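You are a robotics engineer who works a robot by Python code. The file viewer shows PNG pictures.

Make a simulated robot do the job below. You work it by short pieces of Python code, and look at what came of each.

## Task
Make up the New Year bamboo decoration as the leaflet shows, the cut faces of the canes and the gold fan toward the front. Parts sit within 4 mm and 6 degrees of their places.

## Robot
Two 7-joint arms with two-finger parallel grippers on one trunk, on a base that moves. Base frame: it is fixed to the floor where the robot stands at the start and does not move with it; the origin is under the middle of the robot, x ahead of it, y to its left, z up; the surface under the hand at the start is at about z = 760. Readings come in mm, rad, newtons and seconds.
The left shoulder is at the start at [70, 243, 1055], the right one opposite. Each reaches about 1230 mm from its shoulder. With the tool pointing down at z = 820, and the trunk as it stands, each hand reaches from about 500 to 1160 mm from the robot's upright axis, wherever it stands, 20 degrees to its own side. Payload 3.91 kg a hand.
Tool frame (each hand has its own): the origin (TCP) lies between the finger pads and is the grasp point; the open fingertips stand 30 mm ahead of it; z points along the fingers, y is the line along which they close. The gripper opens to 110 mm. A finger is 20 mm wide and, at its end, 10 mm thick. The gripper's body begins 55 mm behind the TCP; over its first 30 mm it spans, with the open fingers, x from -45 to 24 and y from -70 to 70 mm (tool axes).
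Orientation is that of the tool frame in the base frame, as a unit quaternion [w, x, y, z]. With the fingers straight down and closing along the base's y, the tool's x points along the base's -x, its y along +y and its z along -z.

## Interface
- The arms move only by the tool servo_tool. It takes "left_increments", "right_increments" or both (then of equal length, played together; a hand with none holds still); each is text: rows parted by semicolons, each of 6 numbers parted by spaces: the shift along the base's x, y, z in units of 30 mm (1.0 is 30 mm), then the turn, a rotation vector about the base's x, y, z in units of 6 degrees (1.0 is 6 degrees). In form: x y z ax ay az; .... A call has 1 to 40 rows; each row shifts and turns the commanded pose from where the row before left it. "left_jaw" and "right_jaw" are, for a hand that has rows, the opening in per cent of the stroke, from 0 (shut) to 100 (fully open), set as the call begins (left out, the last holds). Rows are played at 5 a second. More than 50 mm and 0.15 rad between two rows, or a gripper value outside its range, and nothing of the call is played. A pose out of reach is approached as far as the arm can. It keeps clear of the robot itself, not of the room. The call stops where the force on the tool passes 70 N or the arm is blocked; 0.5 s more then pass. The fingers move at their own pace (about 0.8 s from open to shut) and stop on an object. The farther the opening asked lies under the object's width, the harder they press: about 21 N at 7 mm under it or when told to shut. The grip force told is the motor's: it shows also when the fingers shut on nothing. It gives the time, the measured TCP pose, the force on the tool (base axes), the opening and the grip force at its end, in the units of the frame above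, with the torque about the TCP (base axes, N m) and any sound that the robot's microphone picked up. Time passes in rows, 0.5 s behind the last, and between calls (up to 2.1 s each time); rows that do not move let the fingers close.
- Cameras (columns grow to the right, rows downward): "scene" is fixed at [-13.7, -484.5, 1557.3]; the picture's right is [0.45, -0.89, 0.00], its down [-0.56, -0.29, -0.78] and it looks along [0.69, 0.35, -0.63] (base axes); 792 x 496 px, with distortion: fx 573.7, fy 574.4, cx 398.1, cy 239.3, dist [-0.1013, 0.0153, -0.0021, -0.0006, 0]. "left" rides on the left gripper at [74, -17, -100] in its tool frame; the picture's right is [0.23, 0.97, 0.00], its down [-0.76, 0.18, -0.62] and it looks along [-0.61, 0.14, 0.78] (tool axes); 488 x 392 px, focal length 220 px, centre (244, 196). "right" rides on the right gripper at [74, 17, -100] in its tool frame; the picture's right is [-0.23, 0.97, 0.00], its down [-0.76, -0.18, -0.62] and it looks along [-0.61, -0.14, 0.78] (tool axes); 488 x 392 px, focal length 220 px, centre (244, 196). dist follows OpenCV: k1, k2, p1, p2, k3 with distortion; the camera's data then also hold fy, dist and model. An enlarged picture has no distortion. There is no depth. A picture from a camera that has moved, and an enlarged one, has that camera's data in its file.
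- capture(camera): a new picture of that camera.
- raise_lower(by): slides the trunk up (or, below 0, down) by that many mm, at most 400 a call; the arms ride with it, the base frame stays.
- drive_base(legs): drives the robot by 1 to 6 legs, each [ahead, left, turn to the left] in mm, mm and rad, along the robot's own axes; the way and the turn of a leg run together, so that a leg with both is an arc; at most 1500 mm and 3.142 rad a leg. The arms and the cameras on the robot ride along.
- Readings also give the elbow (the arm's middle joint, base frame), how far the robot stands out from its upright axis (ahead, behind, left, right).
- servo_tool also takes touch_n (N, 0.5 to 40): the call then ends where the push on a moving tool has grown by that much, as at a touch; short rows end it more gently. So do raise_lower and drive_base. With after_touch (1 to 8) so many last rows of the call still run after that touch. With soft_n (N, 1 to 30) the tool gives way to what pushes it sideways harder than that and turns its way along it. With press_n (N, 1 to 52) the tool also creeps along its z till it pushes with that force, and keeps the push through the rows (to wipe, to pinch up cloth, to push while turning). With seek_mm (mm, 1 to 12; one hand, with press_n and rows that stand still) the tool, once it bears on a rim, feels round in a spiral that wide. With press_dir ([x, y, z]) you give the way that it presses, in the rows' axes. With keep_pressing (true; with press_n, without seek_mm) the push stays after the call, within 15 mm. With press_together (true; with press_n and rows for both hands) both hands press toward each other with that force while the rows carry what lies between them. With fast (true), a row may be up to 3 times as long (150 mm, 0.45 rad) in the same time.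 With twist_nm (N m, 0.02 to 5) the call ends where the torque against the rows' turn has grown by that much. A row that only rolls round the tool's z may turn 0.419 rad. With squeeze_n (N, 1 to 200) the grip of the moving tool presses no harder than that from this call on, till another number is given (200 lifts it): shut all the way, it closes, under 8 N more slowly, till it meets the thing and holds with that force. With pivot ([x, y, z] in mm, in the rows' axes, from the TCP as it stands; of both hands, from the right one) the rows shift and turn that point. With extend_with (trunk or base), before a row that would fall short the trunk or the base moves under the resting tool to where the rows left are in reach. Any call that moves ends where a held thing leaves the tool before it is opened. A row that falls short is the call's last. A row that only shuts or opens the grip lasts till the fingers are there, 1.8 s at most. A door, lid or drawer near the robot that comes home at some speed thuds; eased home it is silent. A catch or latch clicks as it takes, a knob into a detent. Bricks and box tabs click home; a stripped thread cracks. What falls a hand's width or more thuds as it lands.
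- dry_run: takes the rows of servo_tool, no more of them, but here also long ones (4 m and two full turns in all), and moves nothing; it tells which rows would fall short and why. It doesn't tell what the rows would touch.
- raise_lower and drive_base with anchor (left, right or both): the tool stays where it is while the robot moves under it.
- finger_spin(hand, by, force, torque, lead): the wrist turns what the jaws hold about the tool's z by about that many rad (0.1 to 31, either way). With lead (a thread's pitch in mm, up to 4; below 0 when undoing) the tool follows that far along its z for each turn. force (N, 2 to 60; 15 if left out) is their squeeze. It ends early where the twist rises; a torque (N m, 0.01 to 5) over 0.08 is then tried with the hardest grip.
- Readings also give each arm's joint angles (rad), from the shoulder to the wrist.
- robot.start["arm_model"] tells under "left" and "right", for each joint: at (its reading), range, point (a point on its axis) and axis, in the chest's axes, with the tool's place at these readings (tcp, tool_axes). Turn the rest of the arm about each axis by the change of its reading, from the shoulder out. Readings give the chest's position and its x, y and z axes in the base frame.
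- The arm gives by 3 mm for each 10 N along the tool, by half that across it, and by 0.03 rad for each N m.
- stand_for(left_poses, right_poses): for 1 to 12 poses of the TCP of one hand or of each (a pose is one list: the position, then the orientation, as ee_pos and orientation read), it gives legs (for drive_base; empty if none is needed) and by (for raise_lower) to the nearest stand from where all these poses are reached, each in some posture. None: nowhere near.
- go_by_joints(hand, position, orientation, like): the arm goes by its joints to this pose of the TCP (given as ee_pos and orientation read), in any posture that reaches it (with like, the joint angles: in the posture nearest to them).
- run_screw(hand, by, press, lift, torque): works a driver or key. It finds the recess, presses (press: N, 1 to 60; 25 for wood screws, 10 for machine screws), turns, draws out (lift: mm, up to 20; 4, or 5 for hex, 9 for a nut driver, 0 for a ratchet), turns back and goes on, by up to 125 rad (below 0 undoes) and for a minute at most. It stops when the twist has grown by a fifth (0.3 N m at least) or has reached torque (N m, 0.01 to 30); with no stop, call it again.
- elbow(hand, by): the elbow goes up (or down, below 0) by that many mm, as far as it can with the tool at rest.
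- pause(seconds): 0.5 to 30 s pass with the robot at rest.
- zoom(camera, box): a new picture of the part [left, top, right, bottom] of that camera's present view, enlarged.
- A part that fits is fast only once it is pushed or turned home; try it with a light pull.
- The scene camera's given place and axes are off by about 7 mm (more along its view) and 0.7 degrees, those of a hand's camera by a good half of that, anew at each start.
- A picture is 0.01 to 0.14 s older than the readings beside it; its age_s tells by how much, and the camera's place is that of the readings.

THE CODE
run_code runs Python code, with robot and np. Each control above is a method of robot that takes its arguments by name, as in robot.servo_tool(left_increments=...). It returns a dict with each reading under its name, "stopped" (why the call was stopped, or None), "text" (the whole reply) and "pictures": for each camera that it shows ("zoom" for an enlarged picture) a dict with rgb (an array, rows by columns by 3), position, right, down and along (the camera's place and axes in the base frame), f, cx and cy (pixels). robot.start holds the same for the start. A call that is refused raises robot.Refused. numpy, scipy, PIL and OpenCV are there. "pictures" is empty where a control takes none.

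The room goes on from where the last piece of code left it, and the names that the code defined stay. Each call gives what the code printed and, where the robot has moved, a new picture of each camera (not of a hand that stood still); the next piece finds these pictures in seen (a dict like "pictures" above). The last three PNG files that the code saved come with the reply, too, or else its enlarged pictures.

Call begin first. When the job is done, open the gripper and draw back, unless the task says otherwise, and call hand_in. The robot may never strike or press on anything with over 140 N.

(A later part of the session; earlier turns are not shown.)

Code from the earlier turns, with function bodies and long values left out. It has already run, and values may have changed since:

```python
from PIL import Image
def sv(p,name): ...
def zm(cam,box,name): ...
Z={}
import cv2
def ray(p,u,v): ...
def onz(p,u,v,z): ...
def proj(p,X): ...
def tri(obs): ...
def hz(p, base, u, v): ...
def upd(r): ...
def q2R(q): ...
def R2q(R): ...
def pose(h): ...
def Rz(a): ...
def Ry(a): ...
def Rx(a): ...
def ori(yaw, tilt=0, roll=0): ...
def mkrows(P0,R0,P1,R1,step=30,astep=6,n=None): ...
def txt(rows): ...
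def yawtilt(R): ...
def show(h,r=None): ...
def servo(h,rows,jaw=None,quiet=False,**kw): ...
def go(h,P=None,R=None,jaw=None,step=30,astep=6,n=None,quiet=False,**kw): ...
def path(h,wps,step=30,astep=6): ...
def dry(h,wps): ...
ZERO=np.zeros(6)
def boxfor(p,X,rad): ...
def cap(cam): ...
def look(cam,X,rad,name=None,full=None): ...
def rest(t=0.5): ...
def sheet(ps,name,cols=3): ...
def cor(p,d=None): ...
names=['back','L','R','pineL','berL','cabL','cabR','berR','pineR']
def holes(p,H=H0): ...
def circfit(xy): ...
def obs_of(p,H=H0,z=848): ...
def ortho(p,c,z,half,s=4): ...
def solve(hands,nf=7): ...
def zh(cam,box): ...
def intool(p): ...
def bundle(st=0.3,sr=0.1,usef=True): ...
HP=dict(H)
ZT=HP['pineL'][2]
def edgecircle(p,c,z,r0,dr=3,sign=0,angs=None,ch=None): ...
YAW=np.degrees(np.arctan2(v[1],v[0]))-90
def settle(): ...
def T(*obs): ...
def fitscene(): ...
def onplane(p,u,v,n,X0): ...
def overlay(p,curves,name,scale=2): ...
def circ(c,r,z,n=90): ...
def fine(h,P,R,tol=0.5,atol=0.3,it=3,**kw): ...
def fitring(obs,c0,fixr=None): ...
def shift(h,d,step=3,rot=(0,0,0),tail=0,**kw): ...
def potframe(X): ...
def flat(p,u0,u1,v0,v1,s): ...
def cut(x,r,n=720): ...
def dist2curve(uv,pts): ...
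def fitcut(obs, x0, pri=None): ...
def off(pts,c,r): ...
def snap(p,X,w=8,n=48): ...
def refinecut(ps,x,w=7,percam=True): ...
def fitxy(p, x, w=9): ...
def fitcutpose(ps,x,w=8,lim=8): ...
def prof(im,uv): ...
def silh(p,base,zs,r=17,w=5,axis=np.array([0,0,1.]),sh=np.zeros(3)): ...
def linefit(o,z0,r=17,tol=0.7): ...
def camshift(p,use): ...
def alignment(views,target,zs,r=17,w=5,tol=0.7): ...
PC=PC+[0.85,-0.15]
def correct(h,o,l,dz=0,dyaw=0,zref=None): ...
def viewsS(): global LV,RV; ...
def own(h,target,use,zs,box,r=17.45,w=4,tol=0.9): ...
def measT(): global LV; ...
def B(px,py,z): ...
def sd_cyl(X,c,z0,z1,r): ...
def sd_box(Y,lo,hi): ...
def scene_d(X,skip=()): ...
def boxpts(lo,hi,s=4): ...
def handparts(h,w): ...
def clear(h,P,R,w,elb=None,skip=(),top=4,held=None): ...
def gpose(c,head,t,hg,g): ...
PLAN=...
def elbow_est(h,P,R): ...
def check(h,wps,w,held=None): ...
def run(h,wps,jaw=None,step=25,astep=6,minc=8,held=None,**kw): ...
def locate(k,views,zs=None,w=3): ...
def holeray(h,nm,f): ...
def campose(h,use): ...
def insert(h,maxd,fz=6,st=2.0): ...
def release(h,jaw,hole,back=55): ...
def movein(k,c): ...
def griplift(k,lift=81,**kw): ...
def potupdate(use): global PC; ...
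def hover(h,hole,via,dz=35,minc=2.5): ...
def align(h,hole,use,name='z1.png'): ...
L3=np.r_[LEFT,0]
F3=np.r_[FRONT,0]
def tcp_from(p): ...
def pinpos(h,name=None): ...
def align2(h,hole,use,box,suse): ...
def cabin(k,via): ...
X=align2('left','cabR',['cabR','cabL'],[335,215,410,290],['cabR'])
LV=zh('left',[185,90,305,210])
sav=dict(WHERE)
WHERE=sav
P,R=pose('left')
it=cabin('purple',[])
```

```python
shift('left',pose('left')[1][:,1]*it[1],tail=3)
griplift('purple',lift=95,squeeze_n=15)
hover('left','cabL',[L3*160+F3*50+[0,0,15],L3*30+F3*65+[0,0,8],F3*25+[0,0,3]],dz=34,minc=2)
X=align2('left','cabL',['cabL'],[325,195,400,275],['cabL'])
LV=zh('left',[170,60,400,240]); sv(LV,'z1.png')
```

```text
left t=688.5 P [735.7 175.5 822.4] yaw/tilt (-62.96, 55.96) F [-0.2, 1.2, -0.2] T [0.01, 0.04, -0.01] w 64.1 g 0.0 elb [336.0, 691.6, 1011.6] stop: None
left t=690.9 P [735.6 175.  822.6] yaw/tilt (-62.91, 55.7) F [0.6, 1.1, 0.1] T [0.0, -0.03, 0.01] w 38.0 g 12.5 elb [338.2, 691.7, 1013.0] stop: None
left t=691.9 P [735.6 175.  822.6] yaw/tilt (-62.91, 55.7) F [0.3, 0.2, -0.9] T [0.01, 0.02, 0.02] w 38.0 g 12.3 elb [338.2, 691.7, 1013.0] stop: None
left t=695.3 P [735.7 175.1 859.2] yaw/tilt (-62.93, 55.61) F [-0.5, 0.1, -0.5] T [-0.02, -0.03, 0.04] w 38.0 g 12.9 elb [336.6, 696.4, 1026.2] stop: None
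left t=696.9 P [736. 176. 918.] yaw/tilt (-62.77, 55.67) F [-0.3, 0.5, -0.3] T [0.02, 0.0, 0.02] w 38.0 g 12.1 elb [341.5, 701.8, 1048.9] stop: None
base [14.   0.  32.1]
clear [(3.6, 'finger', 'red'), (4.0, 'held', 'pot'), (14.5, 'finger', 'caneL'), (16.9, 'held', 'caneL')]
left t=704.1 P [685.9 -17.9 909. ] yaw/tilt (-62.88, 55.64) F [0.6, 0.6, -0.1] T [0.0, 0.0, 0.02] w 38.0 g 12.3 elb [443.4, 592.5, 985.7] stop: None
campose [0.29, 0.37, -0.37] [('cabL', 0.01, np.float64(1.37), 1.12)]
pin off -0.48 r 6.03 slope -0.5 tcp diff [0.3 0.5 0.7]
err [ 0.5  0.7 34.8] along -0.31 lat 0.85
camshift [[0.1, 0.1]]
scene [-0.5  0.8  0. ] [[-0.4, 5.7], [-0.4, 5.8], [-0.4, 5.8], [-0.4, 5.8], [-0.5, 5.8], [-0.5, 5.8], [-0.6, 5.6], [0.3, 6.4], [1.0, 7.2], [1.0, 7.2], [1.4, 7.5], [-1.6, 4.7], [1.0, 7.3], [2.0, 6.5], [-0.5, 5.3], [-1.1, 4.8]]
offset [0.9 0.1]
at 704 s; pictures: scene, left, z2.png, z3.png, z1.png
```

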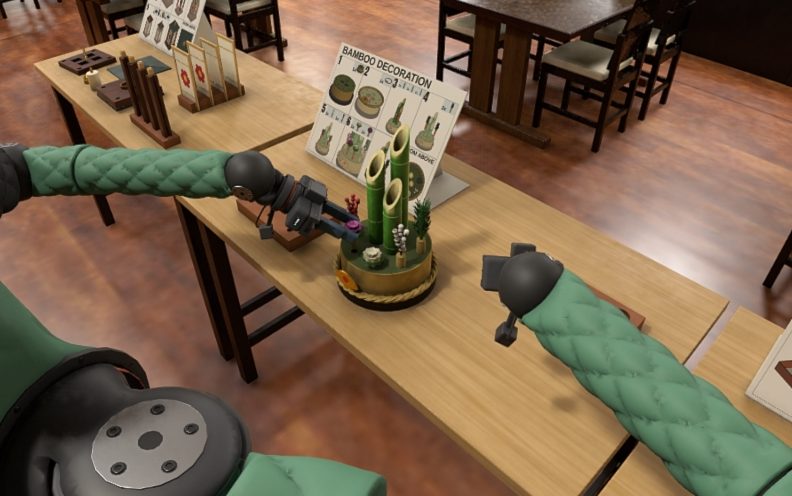

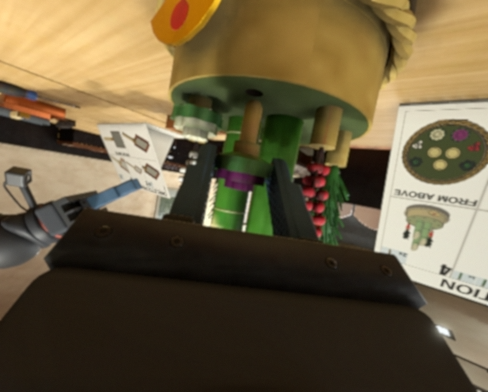

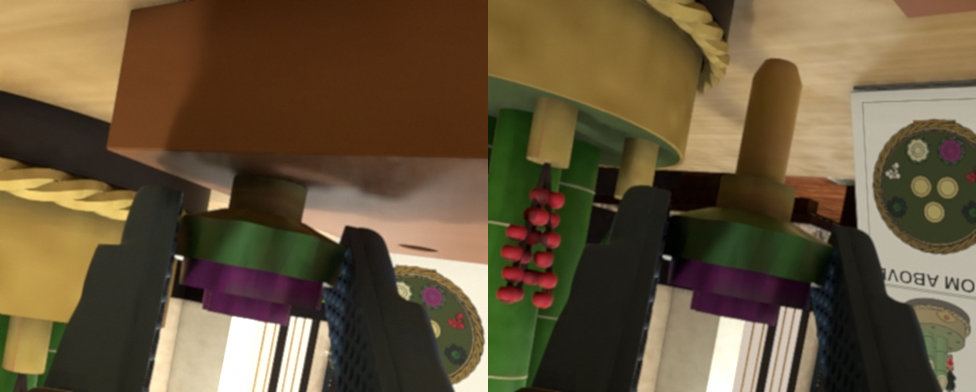

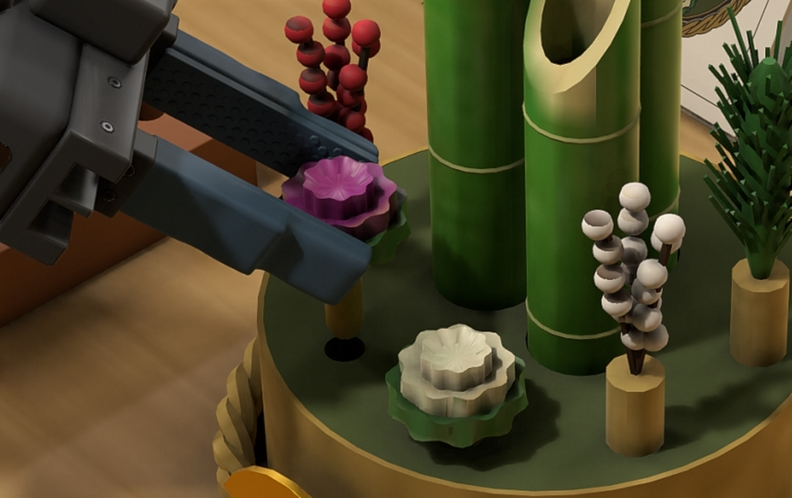

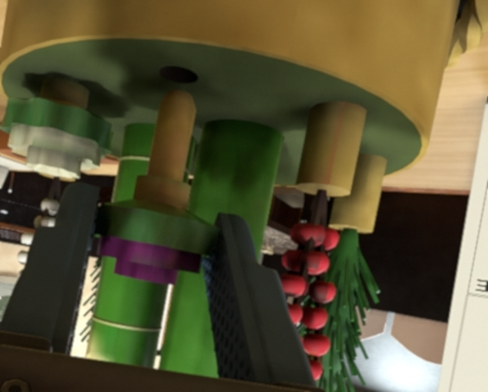

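```python
shift('left',np.r_[-X,0],tail=3)
insert('left',42,fz=4.5,st=2.0)
Z['g']=zm('scene',[325,195,400,275],'z3.png'); LV=zh('left',[160,90,360,240]); sv(LV,'z2.png')
```

```text
left t=704.9 P [685.9 -17.8 909. ] yaw/tilt (-62.88, 55.64) F [0.7, 0.1, 0.5] T [0.0, -0.03, -0.01] w 38.0 g 12.2 elb [443.4, 592.5, 985.7] stop: None
  base z 878.5 [687.1 -18.2] F [-0.2 -0.2  0.7]
  base z 875.9 [685.9 -17.1] F [ 0.1 -0.6  0. ]
  base z 874.7 [686.  -18.3] F [-0.6 -0.6 -0.5]
  base z 870.4 [686.2 -18.5] F [ 0.4  0.4 -0.2]
  base z 868.9 [686.6 -18. ] F [-1.   0.   0.4]
  base z 866.7 [686.4 -17.8] F [-1.7  1.   1.1]
  base z 866.0 [685.6 -17.9] F [ 0.   0.1 -0.2]
  base z 863.0 [685.6 -17.5] F [-2.1 -0.1  0.8]
  base z 861.8 [685.9 -17.6] F [-0.5 -0.4 -0.5]
  base z 859.3 [685.6 -17.7] F [-1.2  1.5  1. ]
  base z 857.3 [686.1 -16.8] F [ 0.5 -0.6 -0.6]
  base z 856.0 [685.3 -17.4] F [-1.  -0.2 -0.4]
  base z 854.1 [684.5 -17.6] F [-1.2 -0.5 -0.4]
  base z 852.4 [685.1 -16.6] F [ 0.9 -1.4  0.7]
  base z 850.0 [686.9 -18.1] F [-0.1 -1.5 -0.2]
  base z 847.4 [685.1 -17.2] F [-0.3  0.1 -0.8]
  base z 845.0 [685.8 -18.5] F [-0.9  0.5 -0.2]
  base z 845.0 [685.3 -18.1] F [-0.2  0.8  6.3]
at 725 s; pictures: scene, left, z3.png, z2.png
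```

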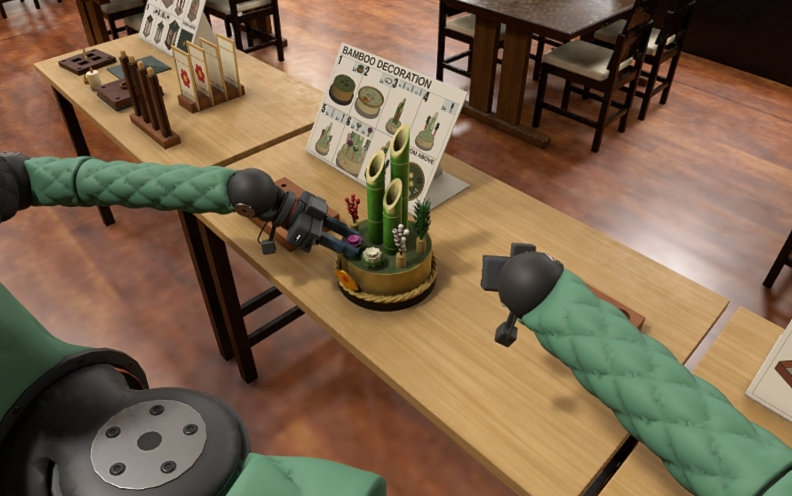

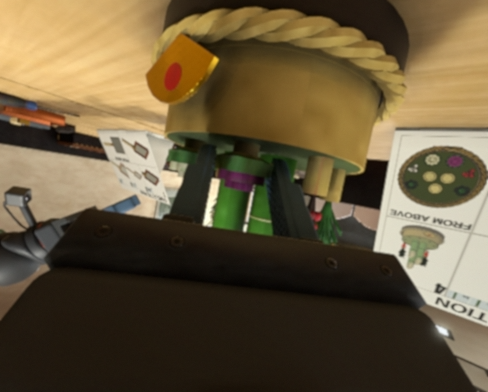

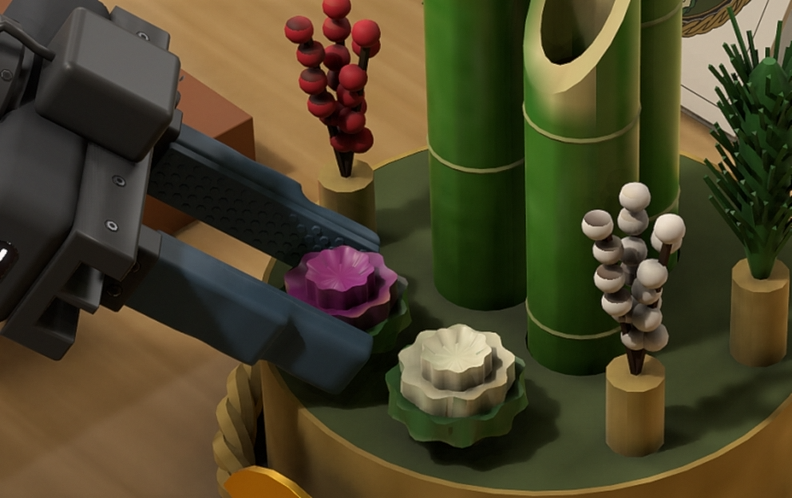

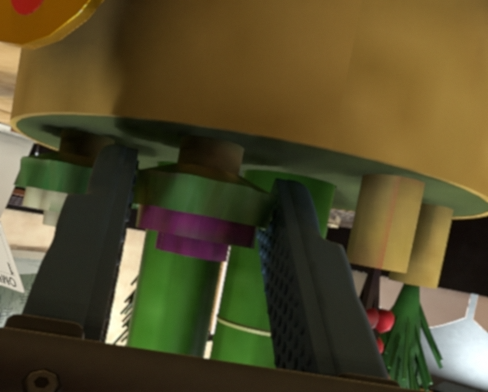

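```python
release('left',41.5,'cabL',back=65)
P,R=pose('left'); run('left',[(P+[-30,40,20],R),([570,20,925],ori(-30,52))],step=15,minc=4,held='purple')
servo('left',[ZERO]*5,jaw=100,quiet=True,squeeze_n=200); settle()
FV1=look('left',np.r_[PC,850],135); Image.fromarray(cv2.resize(np.asarray(FV1['rgb'])[::-1,::-1].astype(np.uint8),None,fx=2,fy=2,interpolation=cv2.INTER_CUBIC)).save('z1.png')
FS=zm('scene',[315,115,460,320],'z2.png')
FS2=zm('scene',[325,205,450,315],'z3.png')
```

```text
left t=731.7 P [660.4  30.8 912.1] yaw/tilt (-62.78, 55.9) F [-0.2, 0.3, -0.8] T [0.03, 0.01, 0.01] w 45.9 g 0.0 elb [402.3, 639.9, 999.5] stop: None
clear [(52.2, 'finger', 'red'), (72.9, 'finger', 'pot'), (73.2, 'finger', 'fan'), (93.6, 'finger', 'caneL')]
left t=736.8 P [570.   19.9 925.7] yaw/tilt (-30.39, 51.84) F [-0.2, -0.3, 0.0] T [-0.02, 0.01, 0.03] w 45.9 g 0.0 elb [427.6, 585.0, 928.7] stop: None
at 740 s; pictures: scene, left, z1.png, z2.png, z3.png
```

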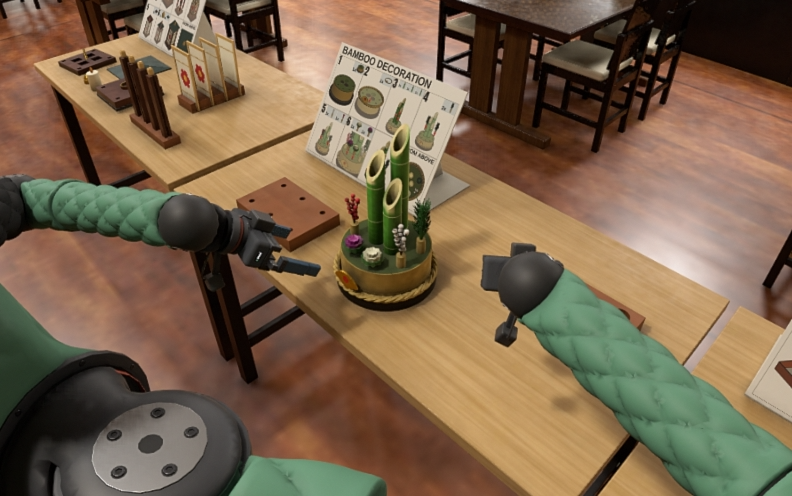

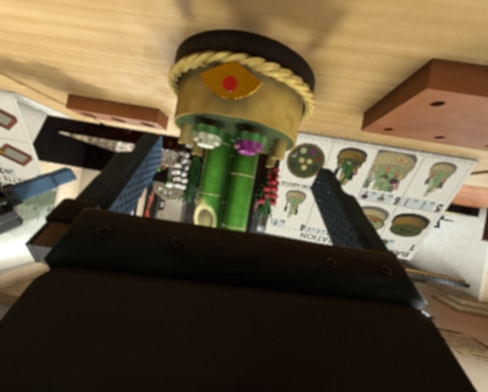

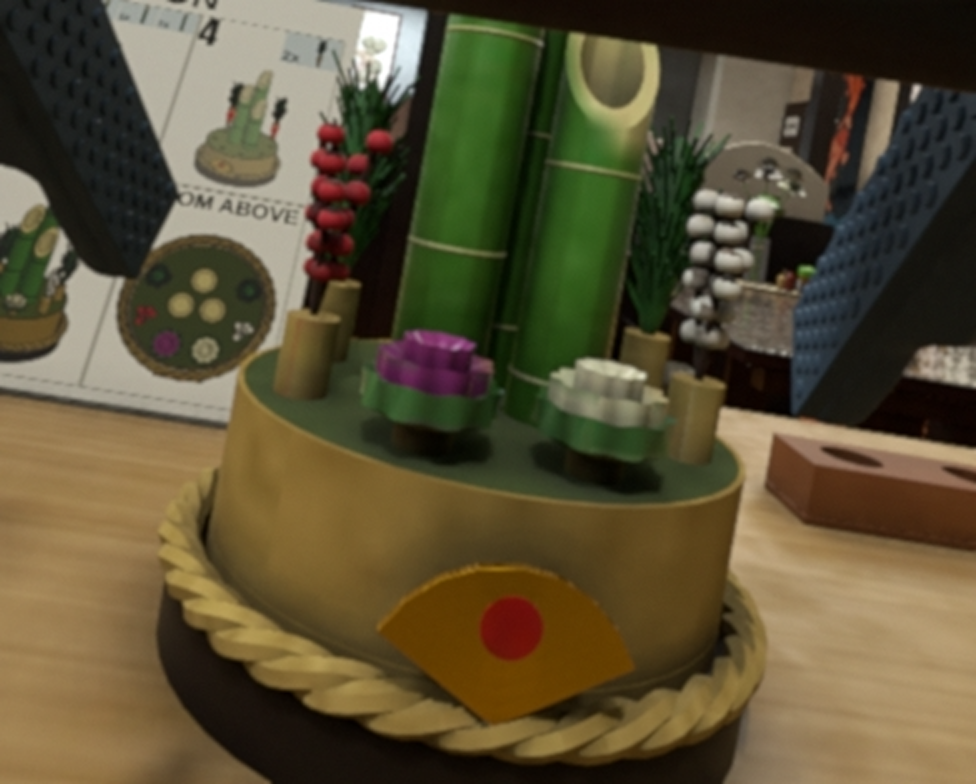

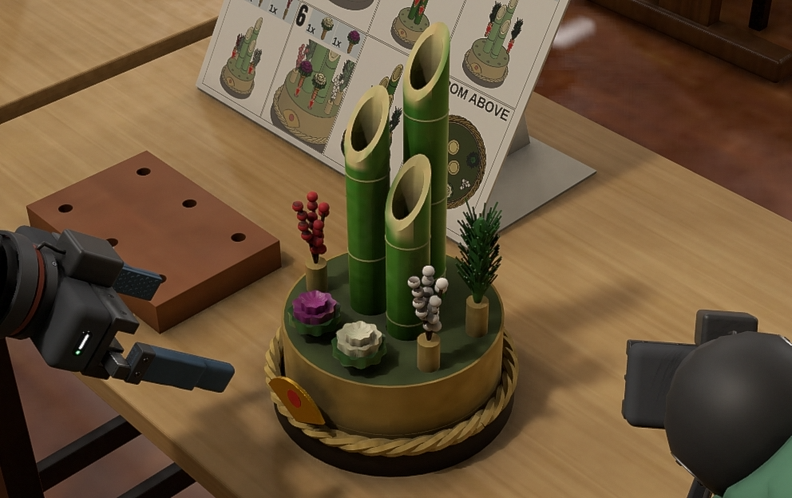

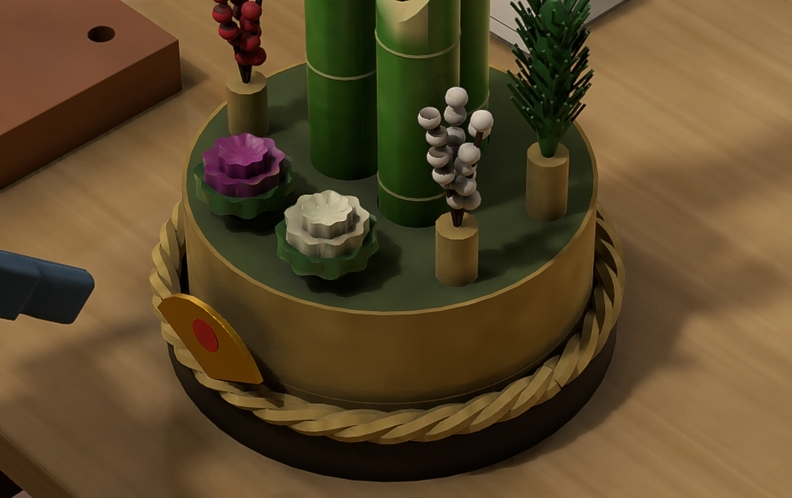

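```python
def un(x,y): return 487-((x+.5)/2-.5),391-((y+.5)/2-.5)
pts=[T((FV1,*un(*a)),(FS2,*b)) for a,b in [((377,630),(156,309)),((636,665),(256,383)),((511,629),(204,333))]]
for X,e in pts: print(potframe(X),round(X[2],1),e)
d=pts[0][0]-pts[1][0]; print('fan faces',np.degrees(np.arctan2(d[1],d[0]))+90,'front',YAW+180)
p=zm('scene',[345,115,435,225],'z3.png')
for nm,z in (('back',1060),('L',1013),('R',974)): fitcutpose([p],np.r_[HP[nm][:2],z,161,1.49,17,11.86],6)
run('left',[([580,80,1050],ori(-25,30)),([620,60,1200],ori(-19,0)),([790,-95,1200],ori(-19,0))],step=25)
TV=look('left',np.r_[PC,830],135)
im=overlay(TV,[circ(PC,105,791,120),circ(PC,90,ZT,120)]+[circ(HP[k],3,ZT+30,12) for k in names[3:]],None,2); Image.fromarray(im[::-1,::-1]).save('z1.png')
overlay(FS2,[circ(PC,99,791,120)]+[circ(HP[k],9,ZT,30) for k in names[3:]],'z2.png',1.5)
```

```text
[-107.8   31.5] 812.4 [0.4, 0.4]
[-107.9  -33.5] 813.9 [0.1, 0.1]
[-107.7   -0.6] 818.6 [0.7, 0.7]
fan faces 160.94661789485707 front 161.0252971867481
cutpose [775.59, -89.9, 1059.22, 160.89] delta [-0.9  0.4 -0.8 -0.1] px 0.01
cutpose [745.82, -56.01, 1013.44, 161.56] delta [0.2 0.8 0.4 0.6] px 0.09
cutpose [731.56, -97.71, 974.09, 161.35] delta [-0.  -0.1  0.1  0.3] px 0.02
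clear [(88.2, 'finger', 'caneback'), (119.1, 'finger', 'fan'), (119.4, 'finger', 'red'), (120.1, 'finger', 'cream')]
left t=746.2 P [ 790.3  -93.6 1199.8] yaw/tilt (-18.89, 0.32) F [-0.3, -0.7, -1.2] T [0.0, -0.04, -0.01] w 109.9 g 0.1 elb [585.0, 357.4, 1281.3] stop: None
at 746 s; pictures: scene, left, z3.png, z1.png, z2.png
```

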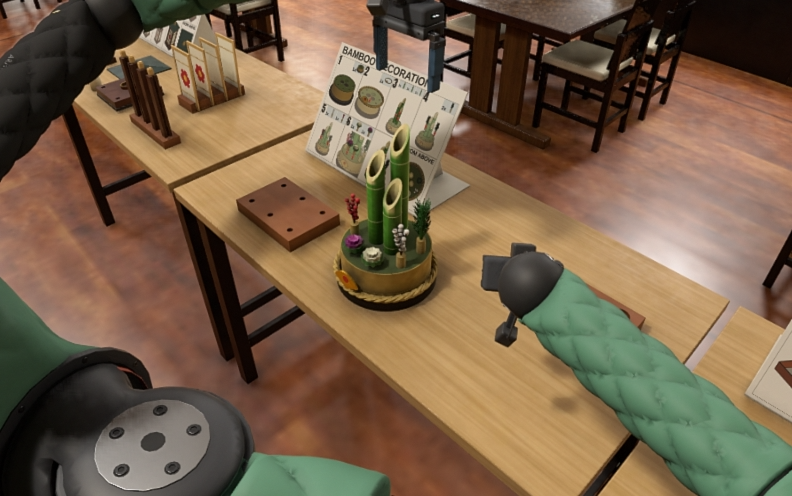

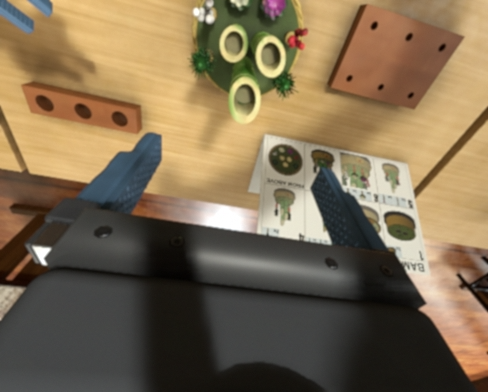

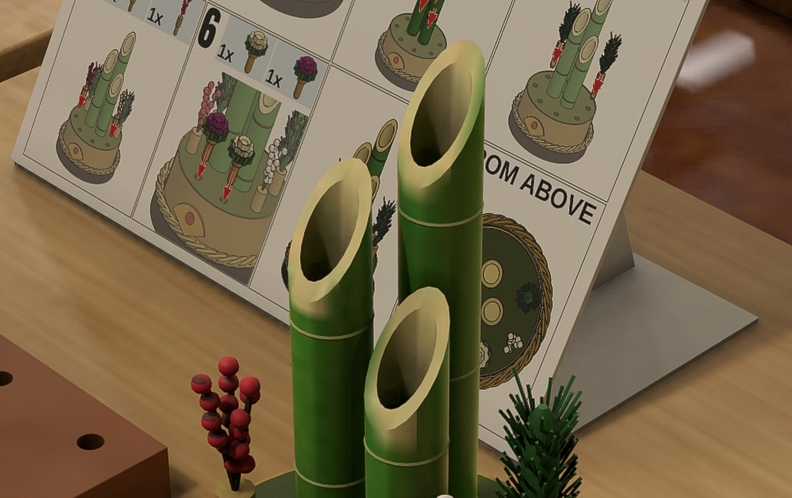

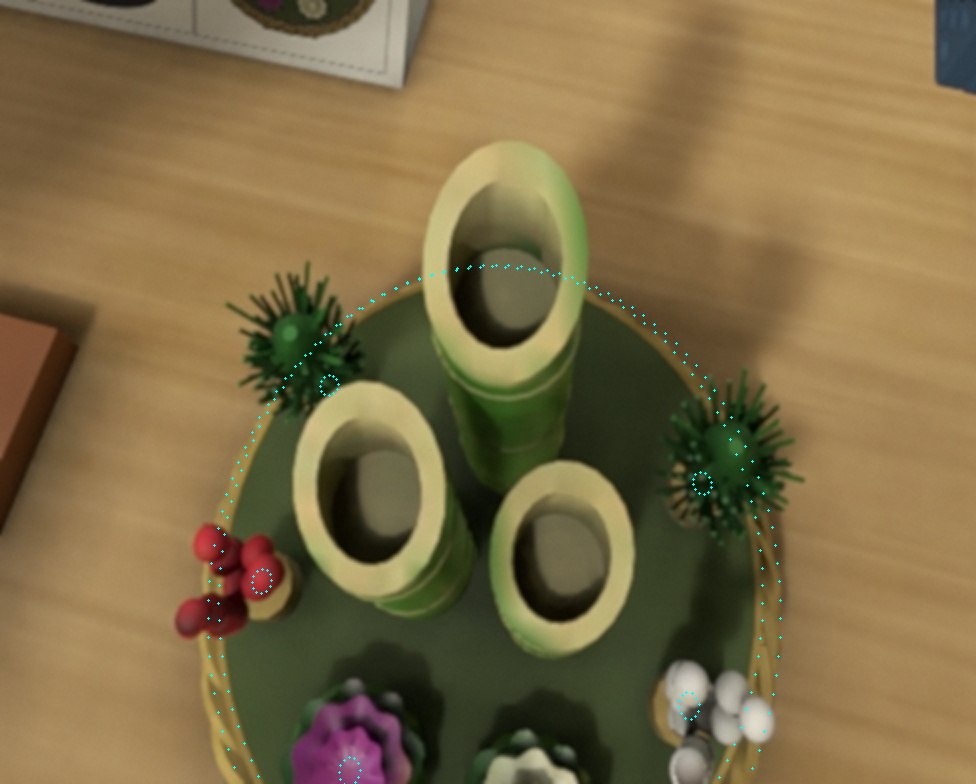

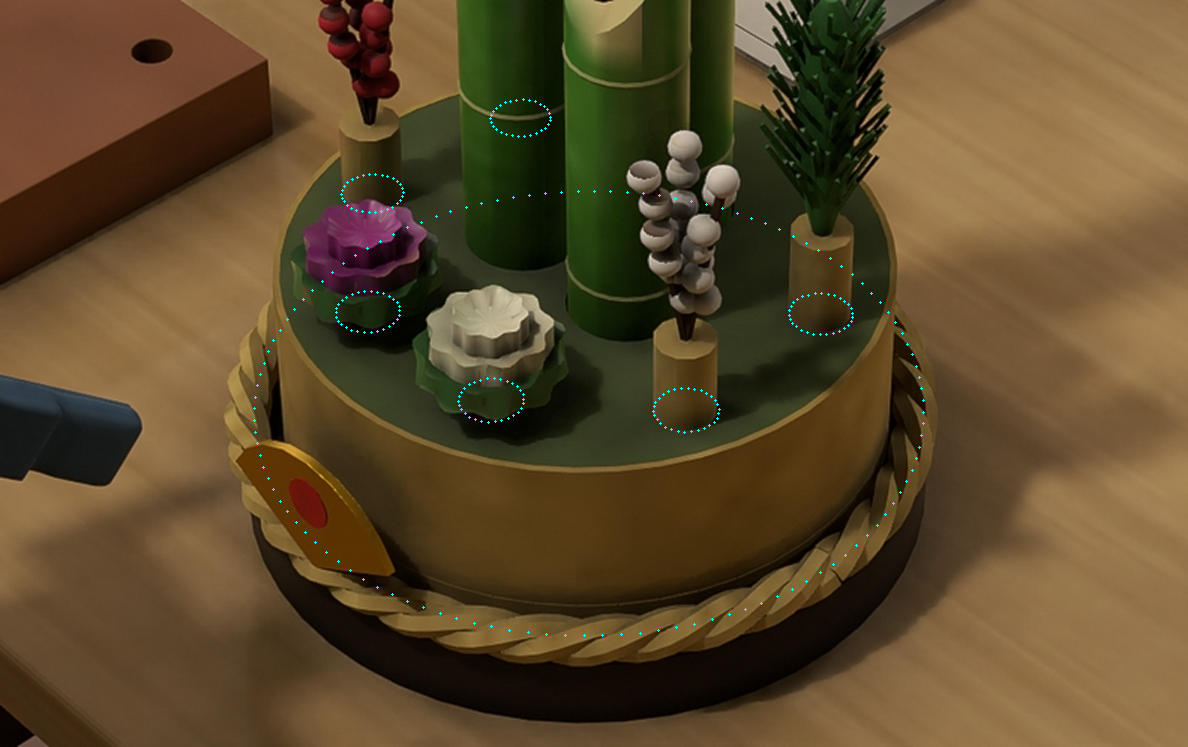

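```python
run('left',[([640,120,1200],ori(-10,0)),([600,300,1120],ori(0,0))],jaw=100)
run('right',[([650,-400,1060],ori(10,25)),([630,-420,1110],ori(0,0))],jaw=100)
rest(3); show('left'); show('right')
FS=zm('scene',[225,110,475,320],'z1.png')
```

```text
clear [(85.4, 'finger', 'caneback'), (130.8, 'finger', 'caneL'), (169.6, 'body', 'caneback'), (169.6, 'finger', 'caneR')]
left t=751.8 P [ 600.9  299.2 1119.2] yaw/tilt (-0.11, 0.11) F [-0.8, 0.5, -0.2] T [0.0, 0.02, -0.02] w 109.9 g 0.0 elb [332.5, 714.4, 1204.0] stop: None
clear [(142.8, 'finger', 'pineA'), (143.2, 'finger', 'white'), (178.8, 'finger', 'pot'), (184.5, 'finger', 'caneR')]
right t=755.4 P [ 629.9 -420.3 1110.7] yaw/tilt (0.11, 0.16) F [-0.2, -0.6, -0.4] T [0.01, 0.03, -0.04] w 109.8 g 0.1 elb [261.1, -746.9, 1195.7] stop: None
left t=758.4 P [ 600.   299.6 1119.9] yaw/tilt (-0.11, 0.11) F [-0.9, 0.7, 0.0] T [0.03, -0.02, 0.02] w 109.9 g 0.0 elb [331.0, 713.4, 1203.5] stop: None
right t=758.4 P [ 629.9 -420.3 1110.7] yaw/tilt (0.11, 0.16) F [0.2, -0.1, -0.1] T [-0.01, 0.04, 0.0] w 109.8 g 0.0 elb [261.1, -746.9, 1195.7] stop: None
at 758 s; pictures: scene, right, left, z1.png
```

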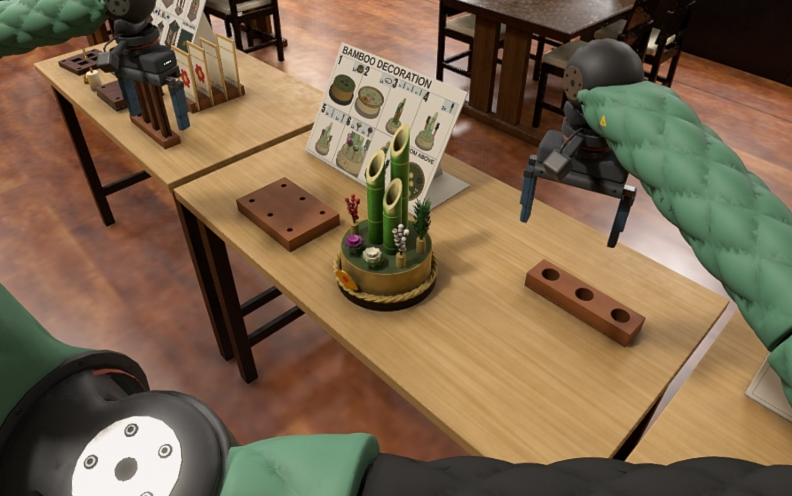

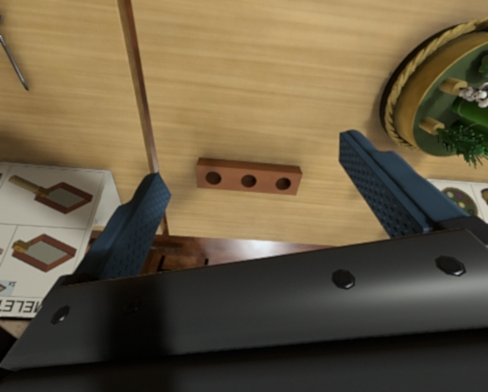

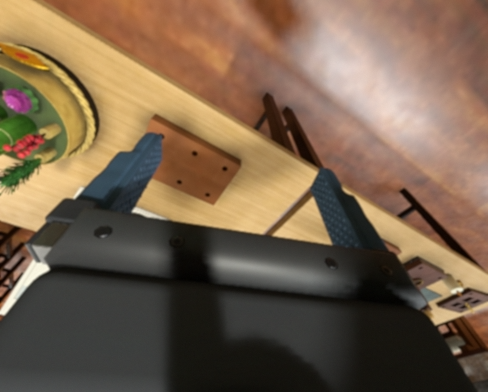

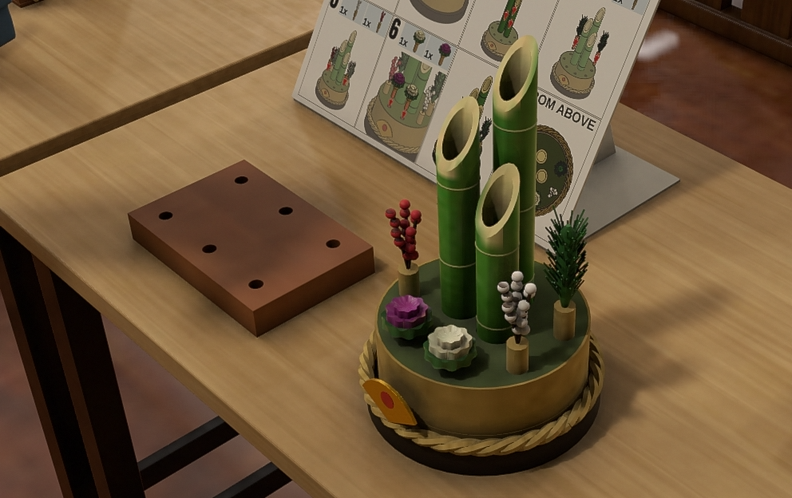

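Request:
hand_in()

```text
Handed in.
```

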